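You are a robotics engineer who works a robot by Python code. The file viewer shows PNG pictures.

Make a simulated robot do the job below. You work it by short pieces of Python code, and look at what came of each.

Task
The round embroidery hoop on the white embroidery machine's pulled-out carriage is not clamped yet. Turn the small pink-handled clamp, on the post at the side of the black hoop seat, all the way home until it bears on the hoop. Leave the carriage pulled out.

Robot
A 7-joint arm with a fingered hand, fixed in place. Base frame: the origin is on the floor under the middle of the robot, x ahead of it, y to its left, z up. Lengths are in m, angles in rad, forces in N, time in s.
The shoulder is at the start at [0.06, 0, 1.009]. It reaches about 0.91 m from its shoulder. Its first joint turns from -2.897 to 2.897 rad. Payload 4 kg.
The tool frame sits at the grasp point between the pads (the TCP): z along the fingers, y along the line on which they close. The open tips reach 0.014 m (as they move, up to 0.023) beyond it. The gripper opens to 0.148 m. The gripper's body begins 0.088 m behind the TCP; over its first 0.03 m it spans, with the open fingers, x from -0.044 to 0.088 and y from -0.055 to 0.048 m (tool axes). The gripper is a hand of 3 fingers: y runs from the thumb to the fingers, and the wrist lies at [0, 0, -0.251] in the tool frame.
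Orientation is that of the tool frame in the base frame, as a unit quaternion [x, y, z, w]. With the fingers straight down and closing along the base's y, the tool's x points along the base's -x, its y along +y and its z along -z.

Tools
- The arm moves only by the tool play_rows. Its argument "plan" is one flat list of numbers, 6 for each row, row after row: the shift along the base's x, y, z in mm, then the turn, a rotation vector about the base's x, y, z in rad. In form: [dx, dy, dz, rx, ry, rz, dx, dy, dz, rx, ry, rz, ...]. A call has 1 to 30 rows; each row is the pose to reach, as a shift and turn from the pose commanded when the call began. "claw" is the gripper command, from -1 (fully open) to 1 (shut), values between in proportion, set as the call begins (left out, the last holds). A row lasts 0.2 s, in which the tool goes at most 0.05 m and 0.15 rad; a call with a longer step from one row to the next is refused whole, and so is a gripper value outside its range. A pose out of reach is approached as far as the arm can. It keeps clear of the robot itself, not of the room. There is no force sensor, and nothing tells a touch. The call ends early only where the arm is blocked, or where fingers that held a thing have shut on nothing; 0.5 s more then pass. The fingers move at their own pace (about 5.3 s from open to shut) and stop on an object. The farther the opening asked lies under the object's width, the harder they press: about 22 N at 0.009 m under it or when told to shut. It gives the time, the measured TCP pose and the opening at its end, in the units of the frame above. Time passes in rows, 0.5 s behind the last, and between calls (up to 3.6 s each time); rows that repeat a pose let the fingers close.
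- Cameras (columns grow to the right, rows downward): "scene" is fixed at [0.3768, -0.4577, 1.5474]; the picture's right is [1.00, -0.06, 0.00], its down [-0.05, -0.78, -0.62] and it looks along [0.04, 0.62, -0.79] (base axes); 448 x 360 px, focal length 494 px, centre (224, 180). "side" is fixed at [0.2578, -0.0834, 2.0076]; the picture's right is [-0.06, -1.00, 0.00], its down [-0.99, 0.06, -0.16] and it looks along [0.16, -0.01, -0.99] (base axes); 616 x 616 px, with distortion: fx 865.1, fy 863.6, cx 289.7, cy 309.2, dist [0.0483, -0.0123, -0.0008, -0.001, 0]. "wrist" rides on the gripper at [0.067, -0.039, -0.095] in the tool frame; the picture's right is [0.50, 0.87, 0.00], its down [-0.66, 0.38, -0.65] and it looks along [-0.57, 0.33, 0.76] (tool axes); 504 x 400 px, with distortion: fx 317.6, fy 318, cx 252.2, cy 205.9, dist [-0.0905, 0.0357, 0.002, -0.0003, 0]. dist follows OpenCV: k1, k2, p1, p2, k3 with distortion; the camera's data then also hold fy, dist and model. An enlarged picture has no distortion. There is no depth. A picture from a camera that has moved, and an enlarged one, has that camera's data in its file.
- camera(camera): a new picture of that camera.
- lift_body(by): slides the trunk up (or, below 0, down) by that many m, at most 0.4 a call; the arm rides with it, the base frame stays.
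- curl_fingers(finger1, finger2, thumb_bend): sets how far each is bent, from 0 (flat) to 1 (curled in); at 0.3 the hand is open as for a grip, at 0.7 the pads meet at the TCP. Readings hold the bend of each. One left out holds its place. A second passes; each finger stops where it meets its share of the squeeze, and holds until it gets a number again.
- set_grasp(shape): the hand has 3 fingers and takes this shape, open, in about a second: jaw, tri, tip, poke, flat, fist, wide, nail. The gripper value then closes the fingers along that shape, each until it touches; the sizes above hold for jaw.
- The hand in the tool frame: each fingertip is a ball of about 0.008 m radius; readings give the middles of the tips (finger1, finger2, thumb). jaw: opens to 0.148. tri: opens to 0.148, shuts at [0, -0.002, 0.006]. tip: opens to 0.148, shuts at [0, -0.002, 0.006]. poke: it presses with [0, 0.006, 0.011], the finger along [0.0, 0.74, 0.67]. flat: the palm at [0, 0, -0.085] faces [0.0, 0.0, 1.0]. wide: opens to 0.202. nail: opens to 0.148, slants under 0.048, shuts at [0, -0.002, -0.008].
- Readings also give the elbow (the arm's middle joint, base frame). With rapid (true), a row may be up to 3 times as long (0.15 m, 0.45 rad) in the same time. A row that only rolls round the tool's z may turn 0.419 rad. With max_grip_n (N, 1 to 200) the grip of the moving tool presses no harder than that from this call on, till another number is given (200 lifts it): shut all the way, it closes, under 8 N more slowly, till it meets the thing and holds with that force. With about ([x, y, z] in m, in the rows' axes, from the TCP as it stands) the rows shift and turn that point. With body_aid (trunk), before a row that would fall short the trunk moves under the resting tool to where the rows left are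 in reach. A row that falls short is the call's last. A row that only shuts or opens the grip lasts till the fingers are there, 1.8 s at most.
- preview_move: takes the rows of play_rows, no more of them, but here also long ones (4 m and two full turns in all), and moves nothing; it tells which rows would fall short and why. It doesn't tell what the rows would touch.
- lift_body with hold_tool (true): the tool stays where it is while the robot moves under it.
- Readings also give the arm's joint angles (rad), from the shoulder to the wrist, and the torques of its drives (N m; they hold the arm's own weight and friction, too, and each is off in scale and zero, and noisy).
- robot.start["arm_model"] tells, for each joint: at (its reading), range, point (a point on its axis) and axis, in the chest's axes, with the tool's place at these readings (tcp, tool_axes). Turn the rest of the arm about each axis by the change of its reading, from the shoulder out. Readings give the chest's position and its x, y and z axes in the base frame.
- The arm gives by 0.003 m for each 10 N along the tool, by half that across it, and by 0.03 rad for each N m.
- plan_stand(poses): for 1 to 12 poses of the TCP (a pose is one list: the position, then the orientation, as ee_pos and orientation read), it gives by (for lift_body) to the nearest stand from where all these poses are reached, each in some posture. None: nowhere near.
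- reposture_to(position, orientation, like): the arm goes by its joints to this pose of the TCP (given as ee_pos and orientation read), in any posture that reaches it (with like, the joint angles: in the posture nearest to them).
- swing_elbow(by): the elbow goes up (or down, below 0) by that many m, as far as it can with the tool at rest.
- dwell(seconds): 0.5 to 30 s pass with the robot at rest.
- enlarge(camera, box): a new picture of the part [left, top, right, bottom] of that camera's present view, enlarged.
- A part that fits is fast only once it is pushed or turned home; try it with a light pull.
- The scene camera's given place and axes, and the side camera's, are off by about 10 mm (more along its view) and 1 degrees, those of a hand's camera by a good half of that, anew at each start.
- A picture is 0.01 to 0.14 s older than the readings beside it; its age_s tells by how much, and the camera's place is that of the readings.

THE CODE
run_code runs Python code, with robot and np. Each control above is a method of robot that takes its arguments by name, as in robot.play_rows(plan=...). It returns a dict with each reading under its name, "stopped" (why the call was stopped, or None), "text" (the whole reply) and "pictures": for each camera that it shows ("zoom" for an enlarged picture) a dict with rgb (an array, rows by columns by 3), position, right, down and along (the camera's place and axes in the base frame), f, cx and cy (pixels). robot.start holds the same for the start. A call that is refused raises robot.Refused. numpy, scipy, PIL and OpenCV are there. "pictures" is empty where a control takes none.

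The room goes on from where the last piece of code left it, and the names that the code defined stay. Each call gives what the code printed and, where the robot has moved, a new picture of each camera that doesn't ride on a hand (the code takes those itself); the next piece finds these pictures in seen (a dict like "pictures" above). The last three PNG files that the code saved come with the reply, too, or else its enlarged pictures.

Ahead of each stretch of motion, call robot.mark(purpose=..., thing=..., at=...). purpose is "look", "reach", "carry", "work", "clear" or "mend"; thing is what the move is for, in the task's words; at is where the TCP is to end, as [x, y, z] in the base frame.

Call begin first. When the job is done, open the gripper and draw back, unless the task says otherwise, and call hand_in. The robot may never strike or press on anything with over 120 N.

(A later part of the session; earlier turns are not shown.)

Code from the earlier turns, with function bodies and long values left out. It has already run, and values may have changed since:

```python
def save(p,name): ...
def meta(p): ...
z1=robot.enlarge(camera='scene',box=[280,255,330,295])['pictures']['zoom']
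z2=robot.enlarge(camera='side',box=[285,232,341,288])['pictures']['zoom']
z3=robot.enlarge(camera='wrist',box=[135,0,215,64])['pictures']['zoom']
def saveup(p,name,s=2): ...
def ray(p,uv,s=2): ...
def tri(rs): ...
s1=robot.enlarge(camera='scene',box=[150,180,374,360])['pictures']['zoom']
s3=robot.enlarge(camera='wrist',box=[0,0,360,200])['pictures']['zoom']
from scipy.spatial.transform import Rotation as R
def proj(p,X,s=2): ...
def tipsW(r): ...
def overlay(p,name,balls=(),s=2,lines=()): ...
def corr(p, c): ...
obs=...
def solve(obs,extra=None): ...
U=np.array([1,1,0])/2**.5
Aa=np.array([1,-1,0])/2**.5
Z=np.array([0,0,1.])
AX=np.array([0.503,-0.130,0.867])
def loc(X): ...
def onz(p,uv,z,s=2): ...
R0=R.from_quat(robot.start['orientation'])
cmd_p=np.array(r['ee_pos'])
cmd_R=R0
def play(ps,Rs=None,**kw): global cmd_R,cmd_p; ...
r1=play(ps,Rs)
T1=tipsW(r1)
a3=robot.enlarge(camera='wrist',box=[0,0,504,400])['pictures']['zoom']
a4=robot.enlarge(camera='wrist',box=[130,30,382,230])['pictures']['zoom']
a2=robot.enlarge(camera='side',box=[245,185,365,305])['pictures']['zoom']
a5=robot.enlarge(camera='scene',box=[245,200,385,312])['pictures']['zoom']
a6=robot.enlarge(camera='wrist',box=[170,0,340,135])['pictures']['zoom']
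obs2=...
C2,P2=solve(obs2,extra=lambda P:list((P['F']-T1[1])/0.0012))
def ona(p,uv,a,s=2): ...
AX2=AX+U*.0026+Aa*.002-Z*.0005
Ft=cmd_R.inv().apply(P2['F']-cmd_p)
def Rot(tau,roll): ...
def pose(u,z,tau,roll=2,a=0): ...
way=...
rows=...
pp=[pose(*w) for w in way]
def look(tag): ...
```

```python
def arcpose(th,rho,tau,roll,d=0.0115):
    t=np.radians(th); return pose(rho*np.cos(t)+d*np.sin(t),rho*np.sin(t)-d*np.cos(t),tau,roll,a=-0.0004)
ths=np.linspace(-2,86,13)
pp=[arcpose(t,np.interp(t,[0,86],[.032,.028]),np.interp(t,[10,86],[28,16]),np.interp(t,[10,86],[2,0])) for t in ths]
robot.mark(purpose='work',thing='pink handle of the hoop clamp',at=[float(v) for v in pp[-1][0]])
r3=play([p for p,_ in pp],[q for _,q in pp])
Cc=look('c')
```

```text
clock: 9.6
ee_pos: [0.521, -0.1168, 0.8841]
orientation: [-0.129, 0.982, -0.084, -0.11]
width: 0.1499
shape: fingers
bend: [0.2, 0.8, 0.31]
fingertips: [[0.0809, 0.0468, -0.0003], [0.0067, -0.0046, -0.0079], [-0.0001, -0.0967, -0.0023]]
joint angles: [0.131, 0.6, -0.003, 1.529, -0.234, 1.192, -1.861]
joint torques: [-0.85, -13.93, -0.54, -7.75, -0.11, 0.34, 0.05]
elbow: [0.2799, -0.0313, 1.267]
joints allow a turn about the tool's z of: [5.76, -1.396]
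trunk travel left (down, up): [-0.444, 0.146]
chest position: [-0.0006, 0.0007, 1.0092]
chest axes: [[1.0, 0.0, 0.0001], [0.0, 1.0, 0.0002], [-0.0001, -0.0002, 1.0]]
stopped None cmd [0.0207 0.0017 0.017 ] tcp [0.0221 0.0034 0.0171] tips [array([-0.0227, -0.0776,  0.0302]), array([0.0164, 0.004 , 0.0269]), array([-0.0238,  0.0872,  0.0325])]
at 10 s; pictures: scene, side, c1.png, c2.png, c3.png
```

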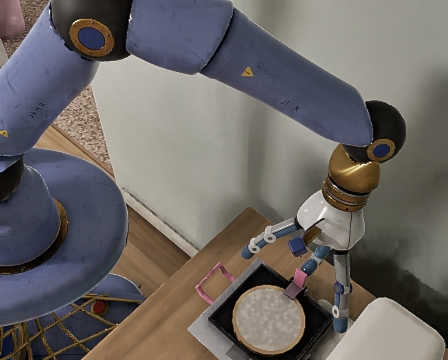

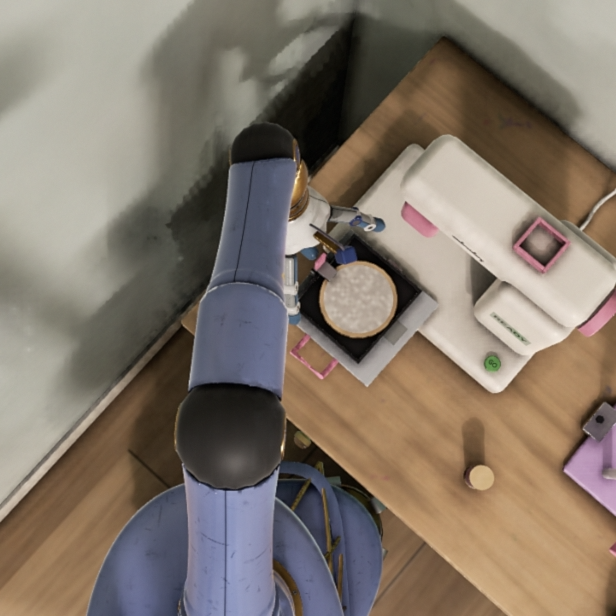

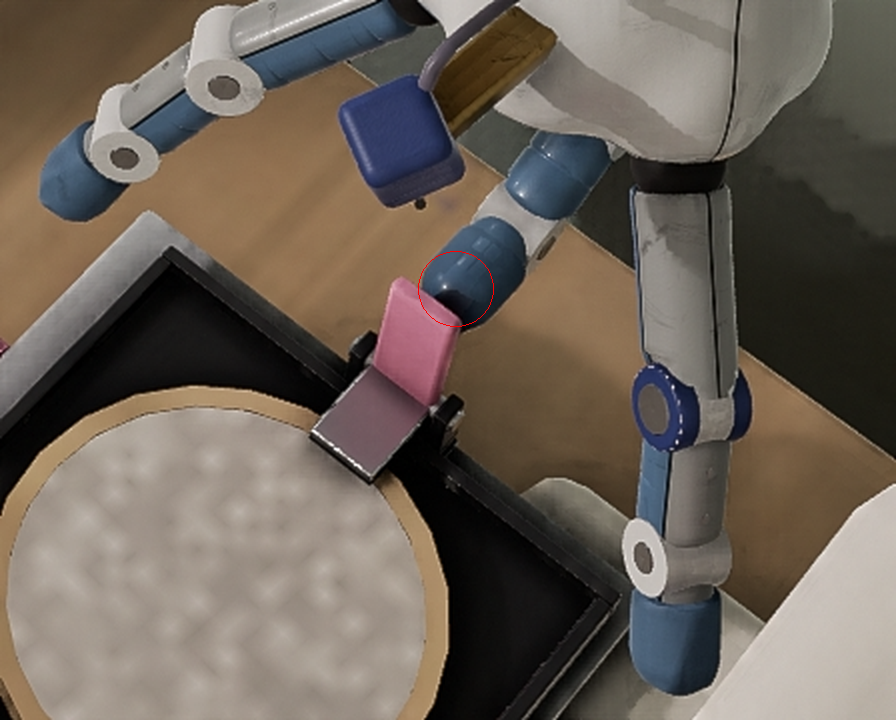

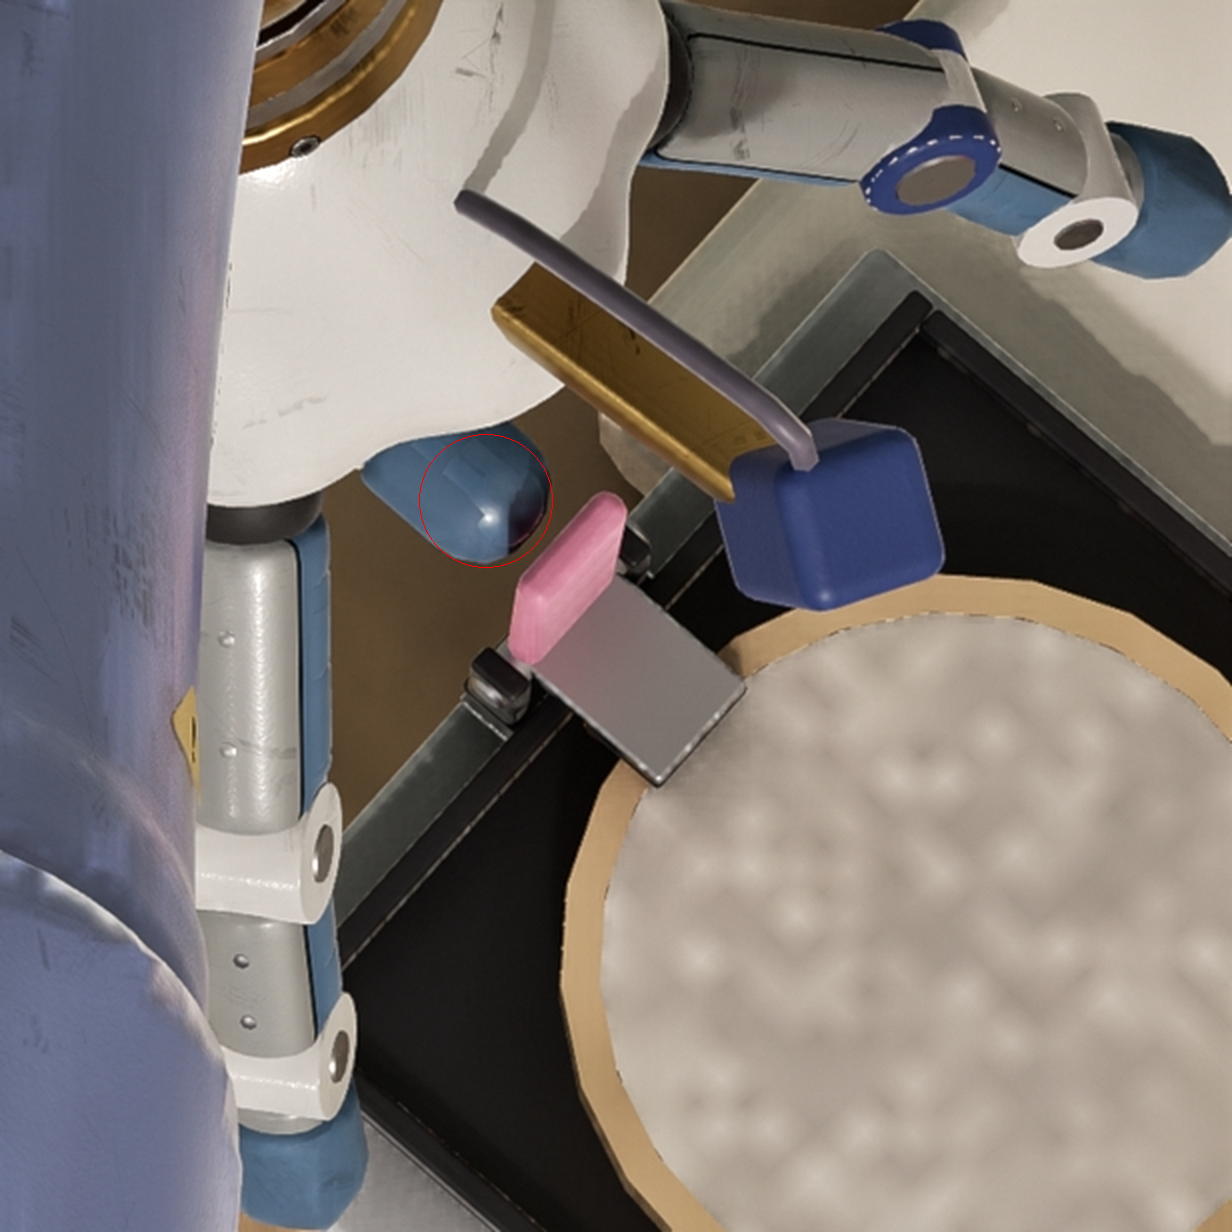

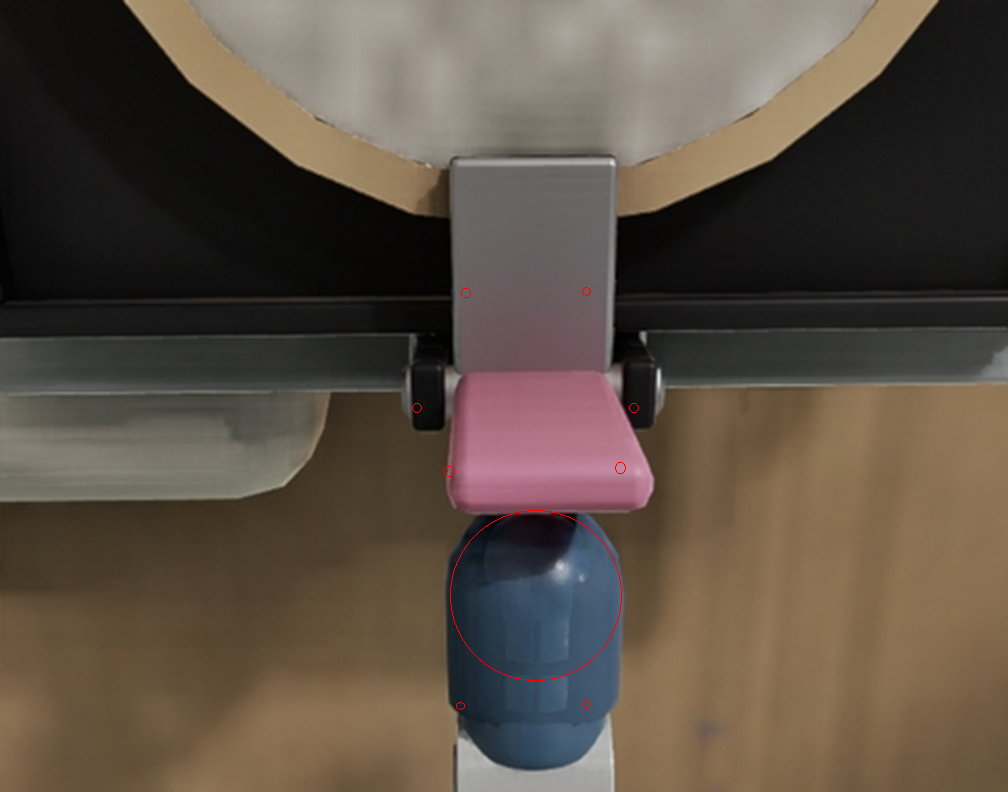

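```python
d1=robot.enlarge(camera='scene',box=[272,262,322,302])['pictures']['zoom']; saveup(d1,'d1.png')
d2=robot.enlarge(camera='side',box=[295,237,351,293])['pictures']['zoom']; saveup(d2,'d2.png')
cc=[corr(p,C2[k]) for p,k in zip(Cc,('scene','side','wrist'))]
for k,v in {'toe_a':[(312,432),(657,781),(612,159)],'toe_b':[(371,477),(744,689),(455,160)],'hA':[(400,285),(531,588),(643,487)],'hB':[(453,324),(613,505),(458,490)]}.items():
    rs=[ray(p,u) for p,u in zip(cc,v)]
    for x,e in (tri(rs),tri(rs[:2])):
        d=x-AX2; print(k,np.round([d@U,d@Aa,d[2]],4),e,np.degrees(np.arctan2(d[2],d@U)).round(1))
```

```text
toe_a [-0.0249 -0.0088  0.0014] [np.float64(0.3), np.float64(0.6), np.float64(0.7)] 176.8
toe_a [-0.0243 -0.0087  0.0002] [np.float64(0.1), np.float64(0.1)] 179.4
toe_b [-0.0251  0.0078  0.002 ] [np.float64(0.5), np.float64(0.2), np.float64(0.6)] 175.4
toe_b [-0.0247  0.008   0.0013] [np.float64(0.2), np.float64(0.2)] 177.1
hA [-0.0008 -0.008   0.0398] [np.float64(0.4), np.float64(0.9), np.float64(1.2)] 91.2
hA [-0.0002 -0.0076  0.0391] [np.float64(0.2), np.float64(0.2)] 90.3
hB [-0.0013  0.0071  0.0407] [np.float64(0.3), np.float64(0.4), np.float64(0.6)] 91.8
hB [-0.001   0.0071  0.0408] [np.float64(0.1), np.float64(0.1)] 91.4
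at 10 s; pictures: d1.png, d2.png
```

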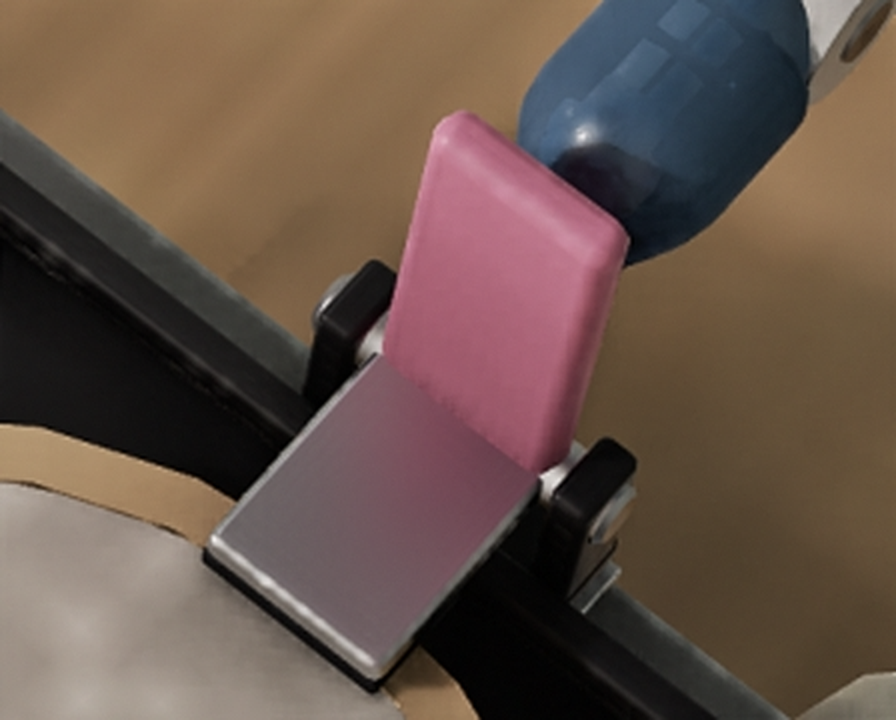

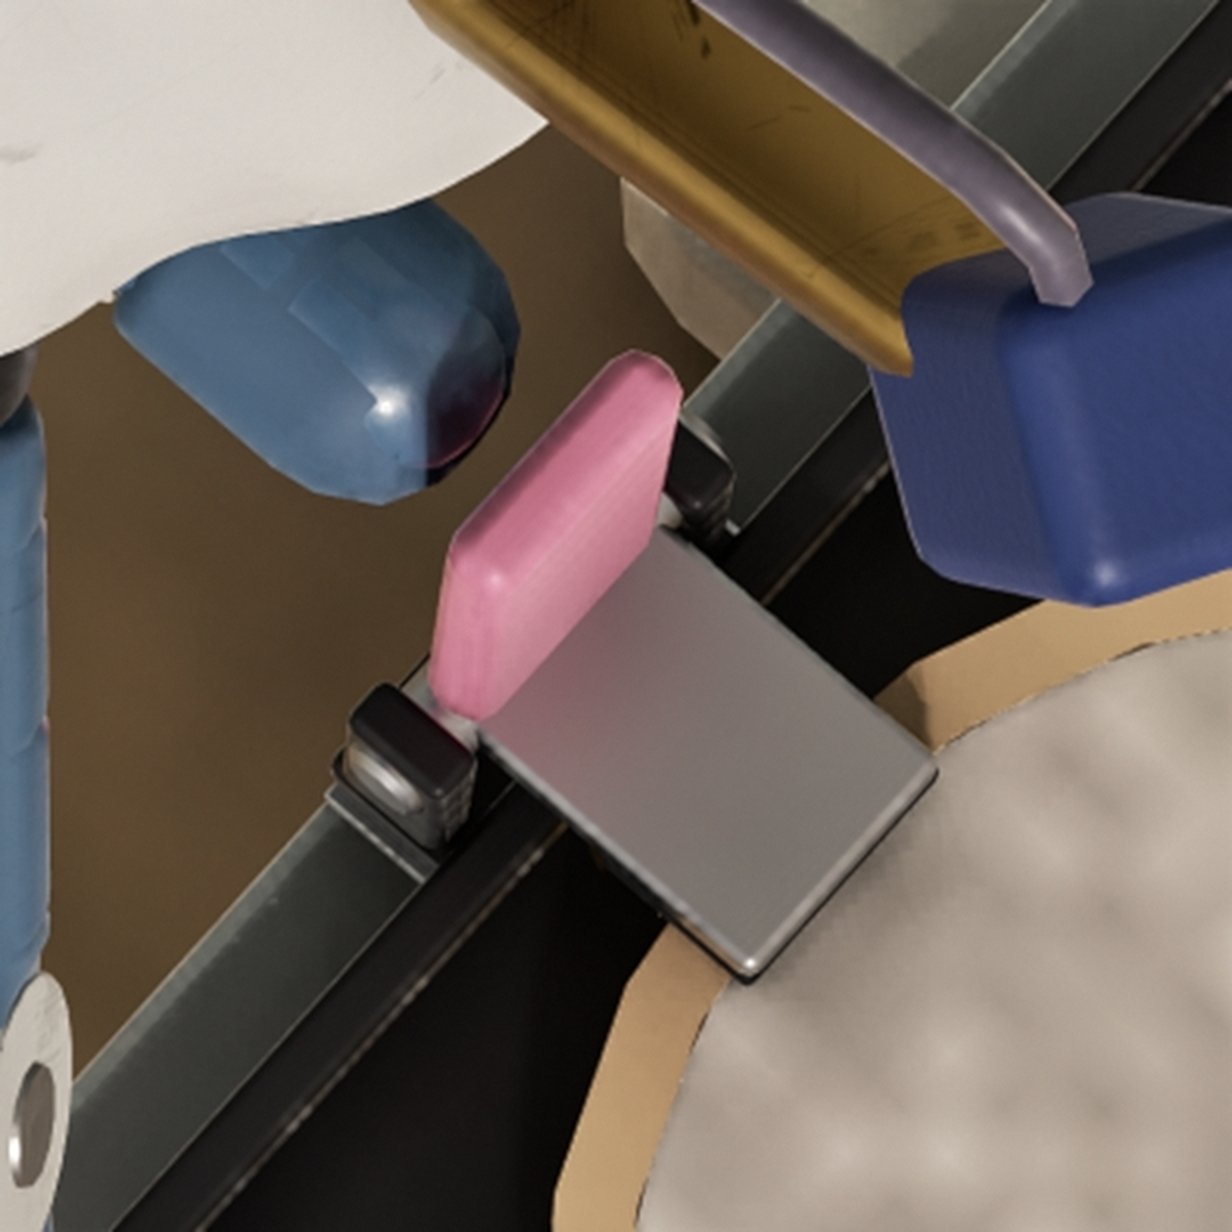

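```python
pp=[pose(u,z,16,0,a=-0.0004) for u,z in ((.0112,.028),(.0095,.0285),(.0082,.0287))]
robot.mark(purpose='work',thing='pink handle of the hoop clamp',at=[float(v) for v in pp[-1][0]])
r4=play([p for p,_ in pp],[q for _,q in pp])
e1=robot.enlarge(camera='scene',box=[272,262,322,302])['pictures']['zoom']; saveup(e1,'e1.png')
e2=robot.enlarge(camera='side',box=[295,237,351,293])['pictures']['zoom']; saveup(e2,'e2.png')
e3=robot.enlarge(camera='wrist',box=[130,40,382,240])['pictures']['zoom']; saveup(e3,'e3.png')
```

```text
clock: 10.7
ee_pos: [0.5174, -0.1214, 0.8857]
orientation: [-0.129, 0.982, -0.084, -0.11]
width: 0.1499
shape: fingers
bend: [0.2, 0.8, 0.31]
fingertips: [[0.0809, 0.0468, -0.0003], [0.0067, -0.0046, -0.0079], [-0.0001, -0.0967, -0.0023]]
joint angles: [0.14, 0.59, -0.005, 1.543, -0.236, 1.189, -1.869]
joint torques: [-0.25, -14.63, -1.48, -7.62, -0.34, 0.33, 0.08]
elbow: [0.2755, -0.0301, 1.2653]
joints allow a turn about the tool's z of: [5.76, -1.571]
trunk travel left (down, up): [-0.444, 0.146]
chest position: [-0.0004, 0.0009, 1.0092]
chest axes: [[1.0, 0.0001, -0.0001], [-0.0001, 1.0, -0.0001], [0.0001, 0.0001, 1.0]]
stopped None cmd [0.0155 0.0017 0.0186] tcp [0.0163 0.0041 0.0187] tips [array([-0.0285, -0.0769,  0.0318]), array([0.0106, 0.0047, 0.0285]), array([-0.0296,  0.0879,  0.0341])]
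at 11 s; pictures: scene, side, e1.png, e2.png, e3.png
```

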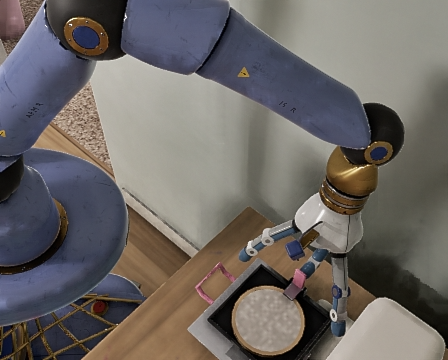

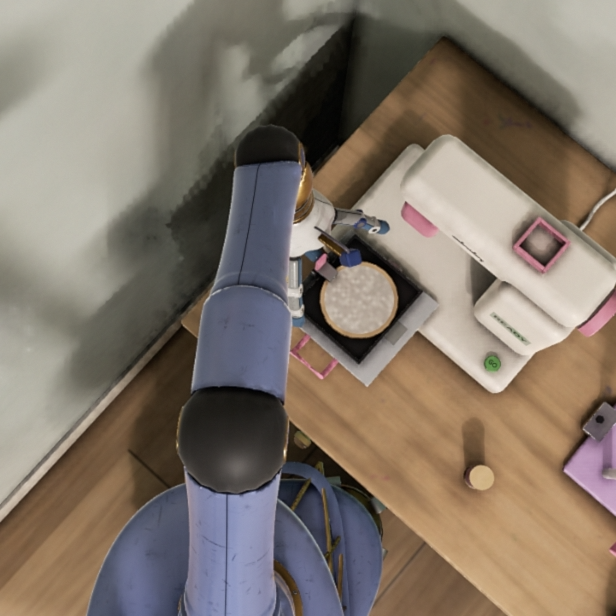

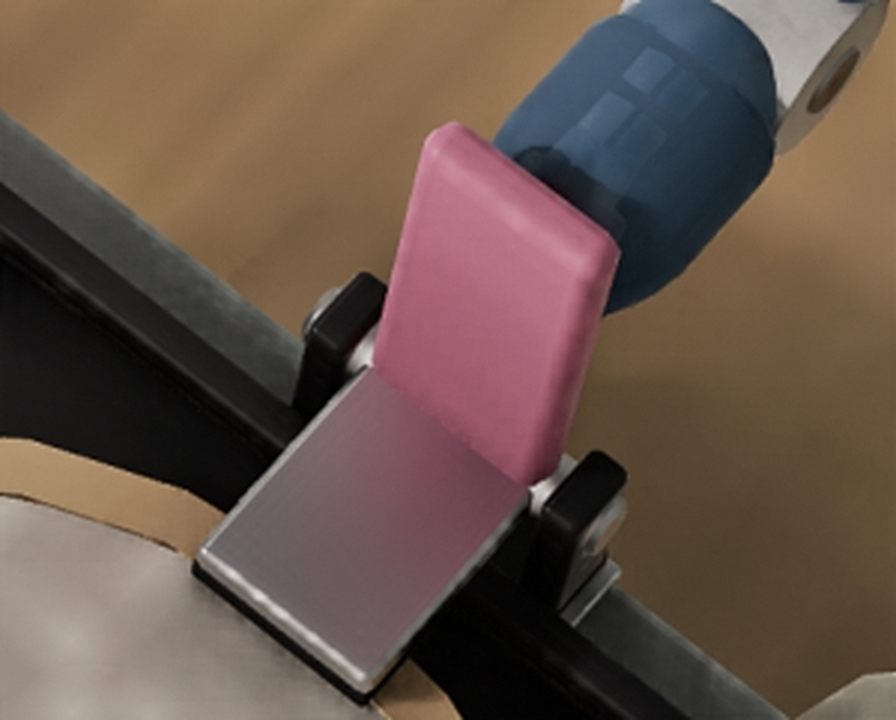

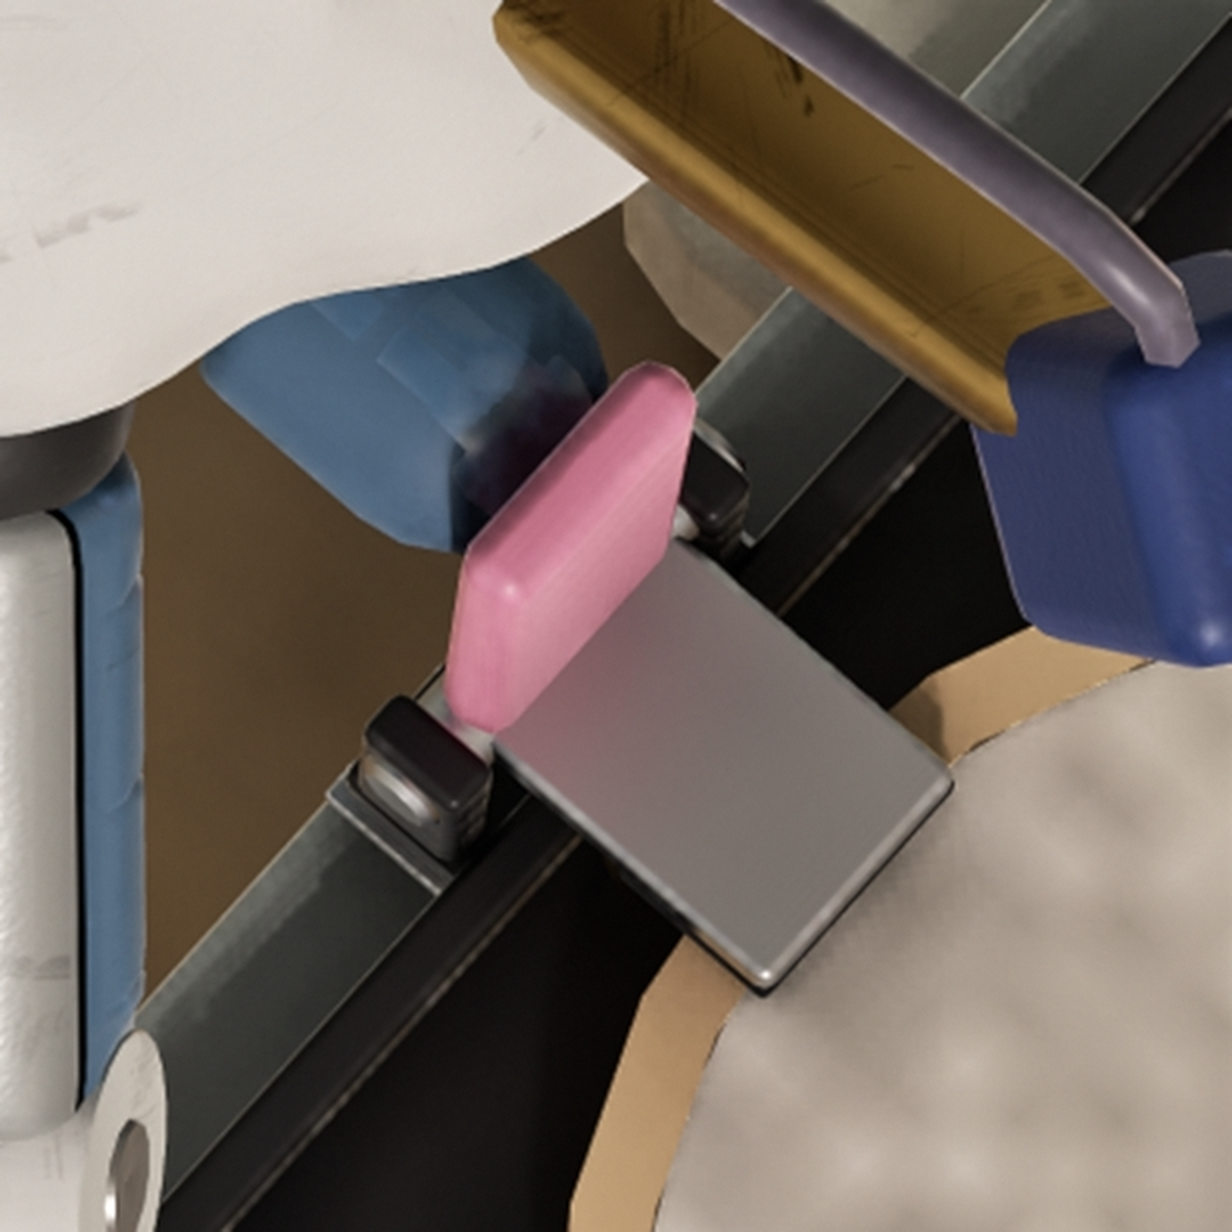

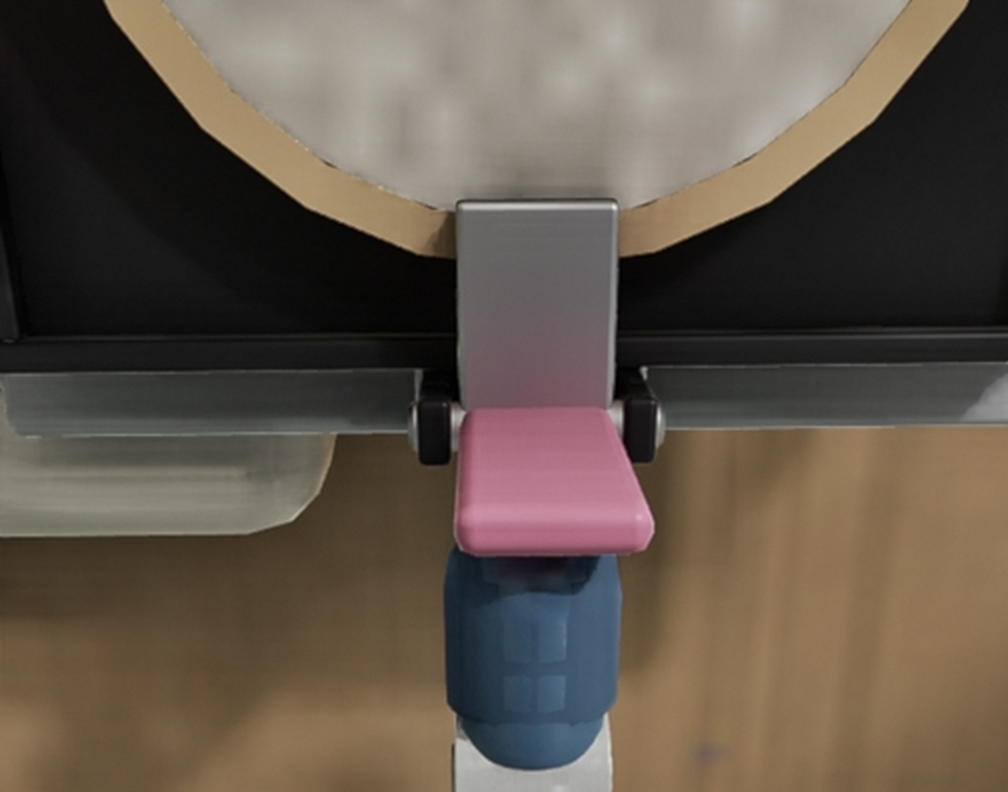

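```python
pp=[pose(u,z,t,0,a=a) for u,z,t,a in ((.014,.030,16,-.0004),(.023,.039,15.5,-.001),(.030,.060,14,-.003),(.034,.092,12,-.008),(.036,.128,9,-.015),(.037,.160,7,-.022),(.037,.180,5.5,-.027),(.037,.188,5,-.029))]
robot.mark(purpose='clear',thing='pink handle of the hoop clamp',at=[float(v) for v in pp[-1][0]])
r5=play([p for p,_ in pp],[q for _,q in pp],claw=-1)
g1=robot.enlarge(camera='scene',box=[272,262,322,302])['pictures']['zoom']; saveup(g1,'g1.png')
g2=robot.enlarge(camera='side',box=[230,150,490,410])['pictures']['zoom']; saveup(g2,'g2.png')
g3=robot.enlarge(camera='scene',box=[150,180,374,360])['pictures']['zoom']; saveup(g3,'g3.png')
```

```text
clock: 12.8
ee_pos: [0.5162, -0.0809, 1.0489]
orientation: [-0.131, 0.99, -0.028, -0.033]
width: 0.1473
shape: jaw
bend: [0.3, 0.29, 0.29]
fingertips: [[0.0709, 0.0412, 0.0056], [-0.0727, 0.0404, 0.0052], [0.0002, -0.082, 0.0055]]
joint angles: [0.178, 0.353, 0.061, 1.374, -0.093, 1.468, -1.941]
joint torques: [-0.69, -11.4, -0.51, -9.16, -0.02, 0.25, 0.01]
elbow: [0.2065, -0.0256, 1.3084]
joints allow a turn about the tool's z of: [5.76, -1.047]
trunk travel left (down, up): [-0.444, 0.146]
chest position: [-0.0005, 0.0008, 1.0092]
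chest axes: [[1.0, 0.0, 0.0001], [0.0, 1.0, 0.0], [-0.0001, 0.0, 1.0]]
stopped None cmd [ 0.046  -0.0269  0.1789] tcp [ 0.0441 -0.0254  0.1819] tips [array([ 0.0028, -0.0964,  0.1795]), array([ 0.1265, -0.0241,  0.1695]), array([0.0027, 0.0456, 0.1803])]
at 13 s; pictures: scene, side, g1.png, g2.png, g3.png
```

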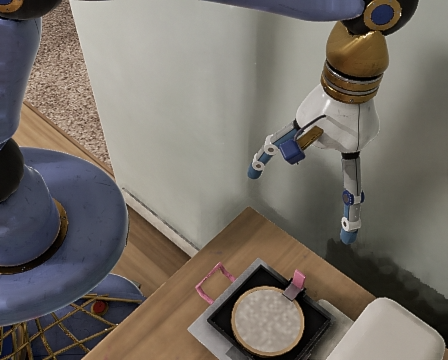

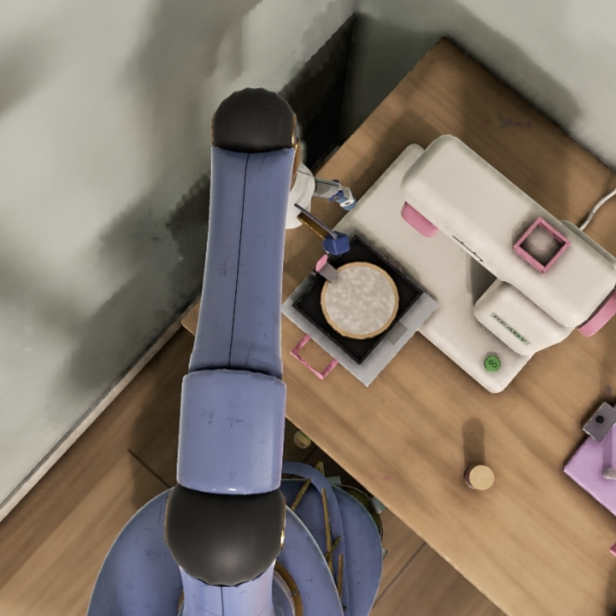

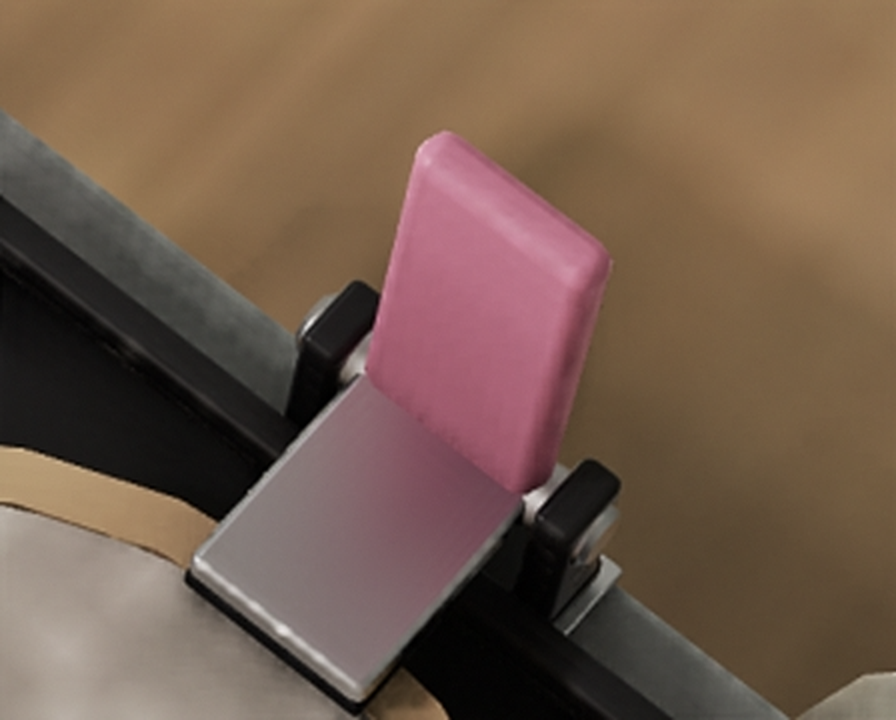

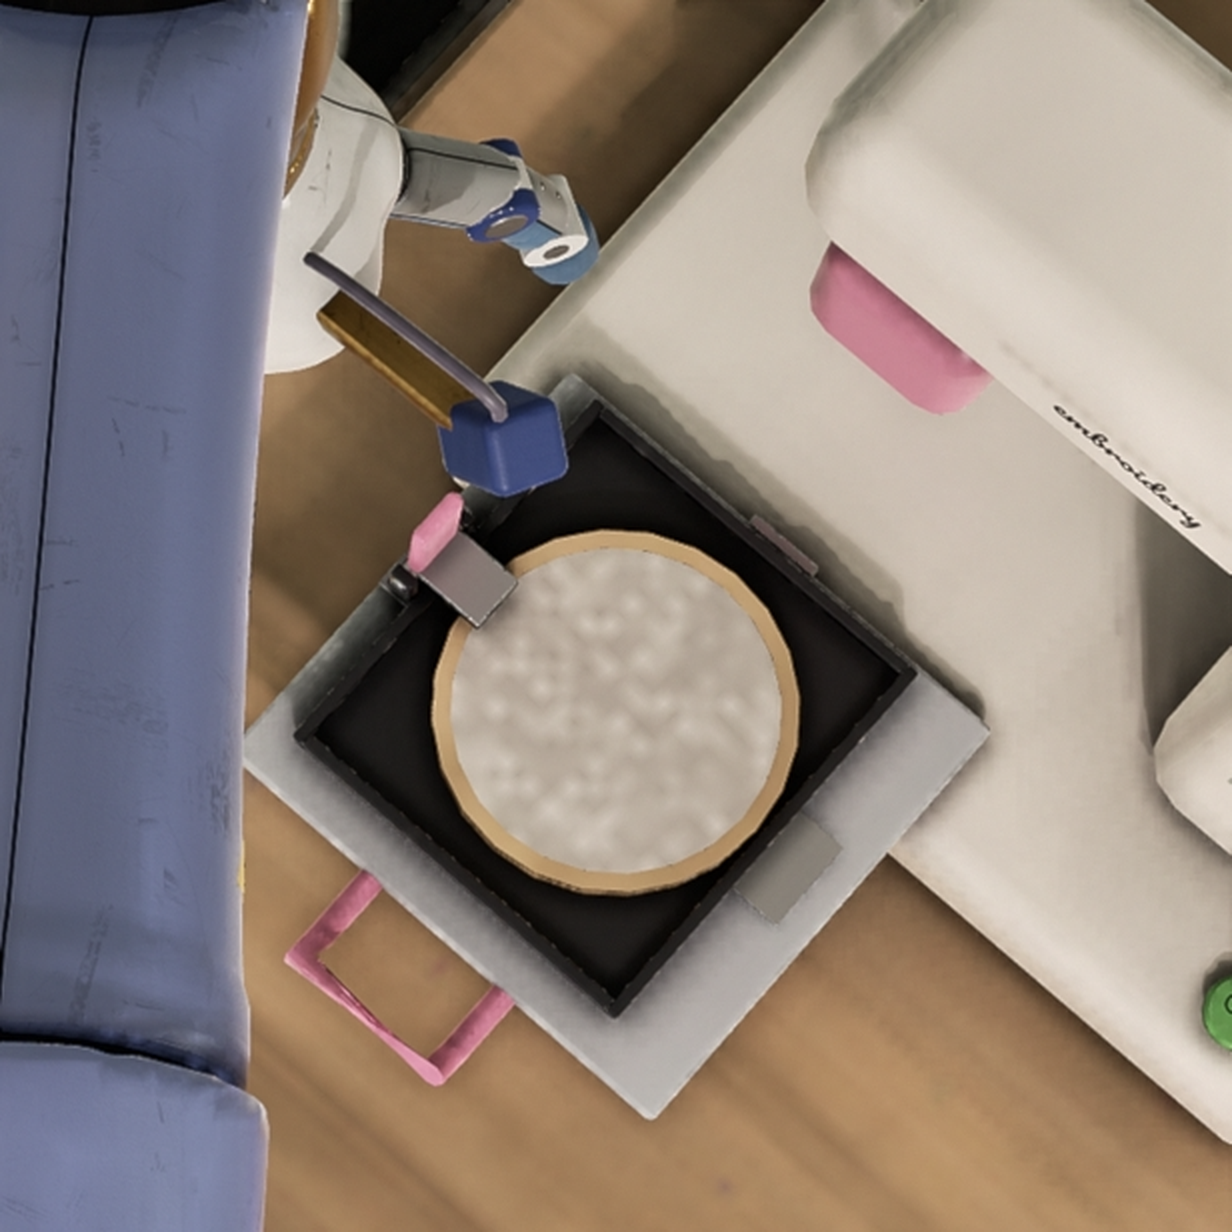

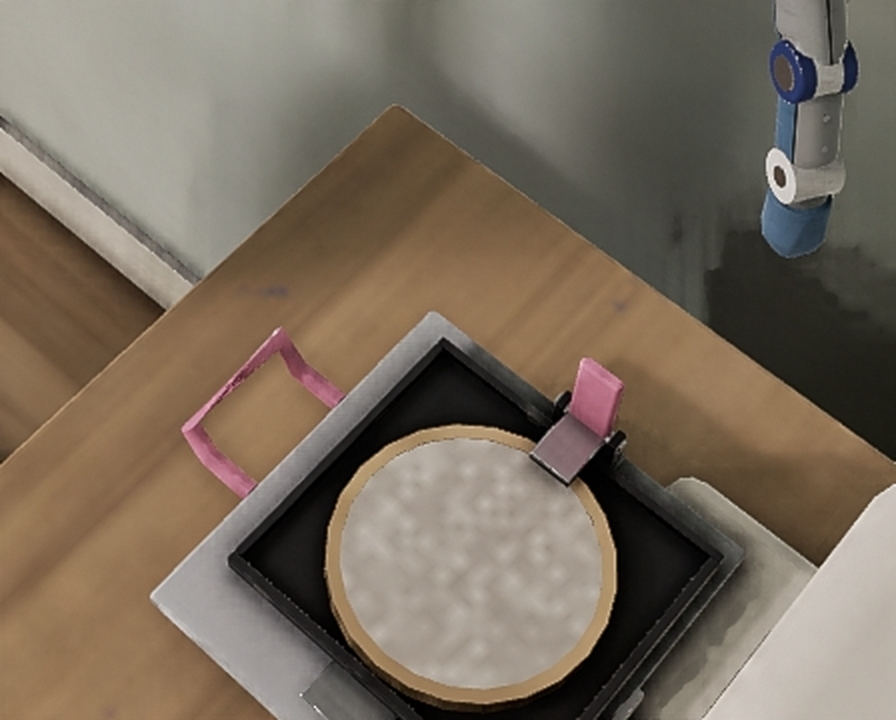

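Request:
hand_in()

```text
Handed in.
```

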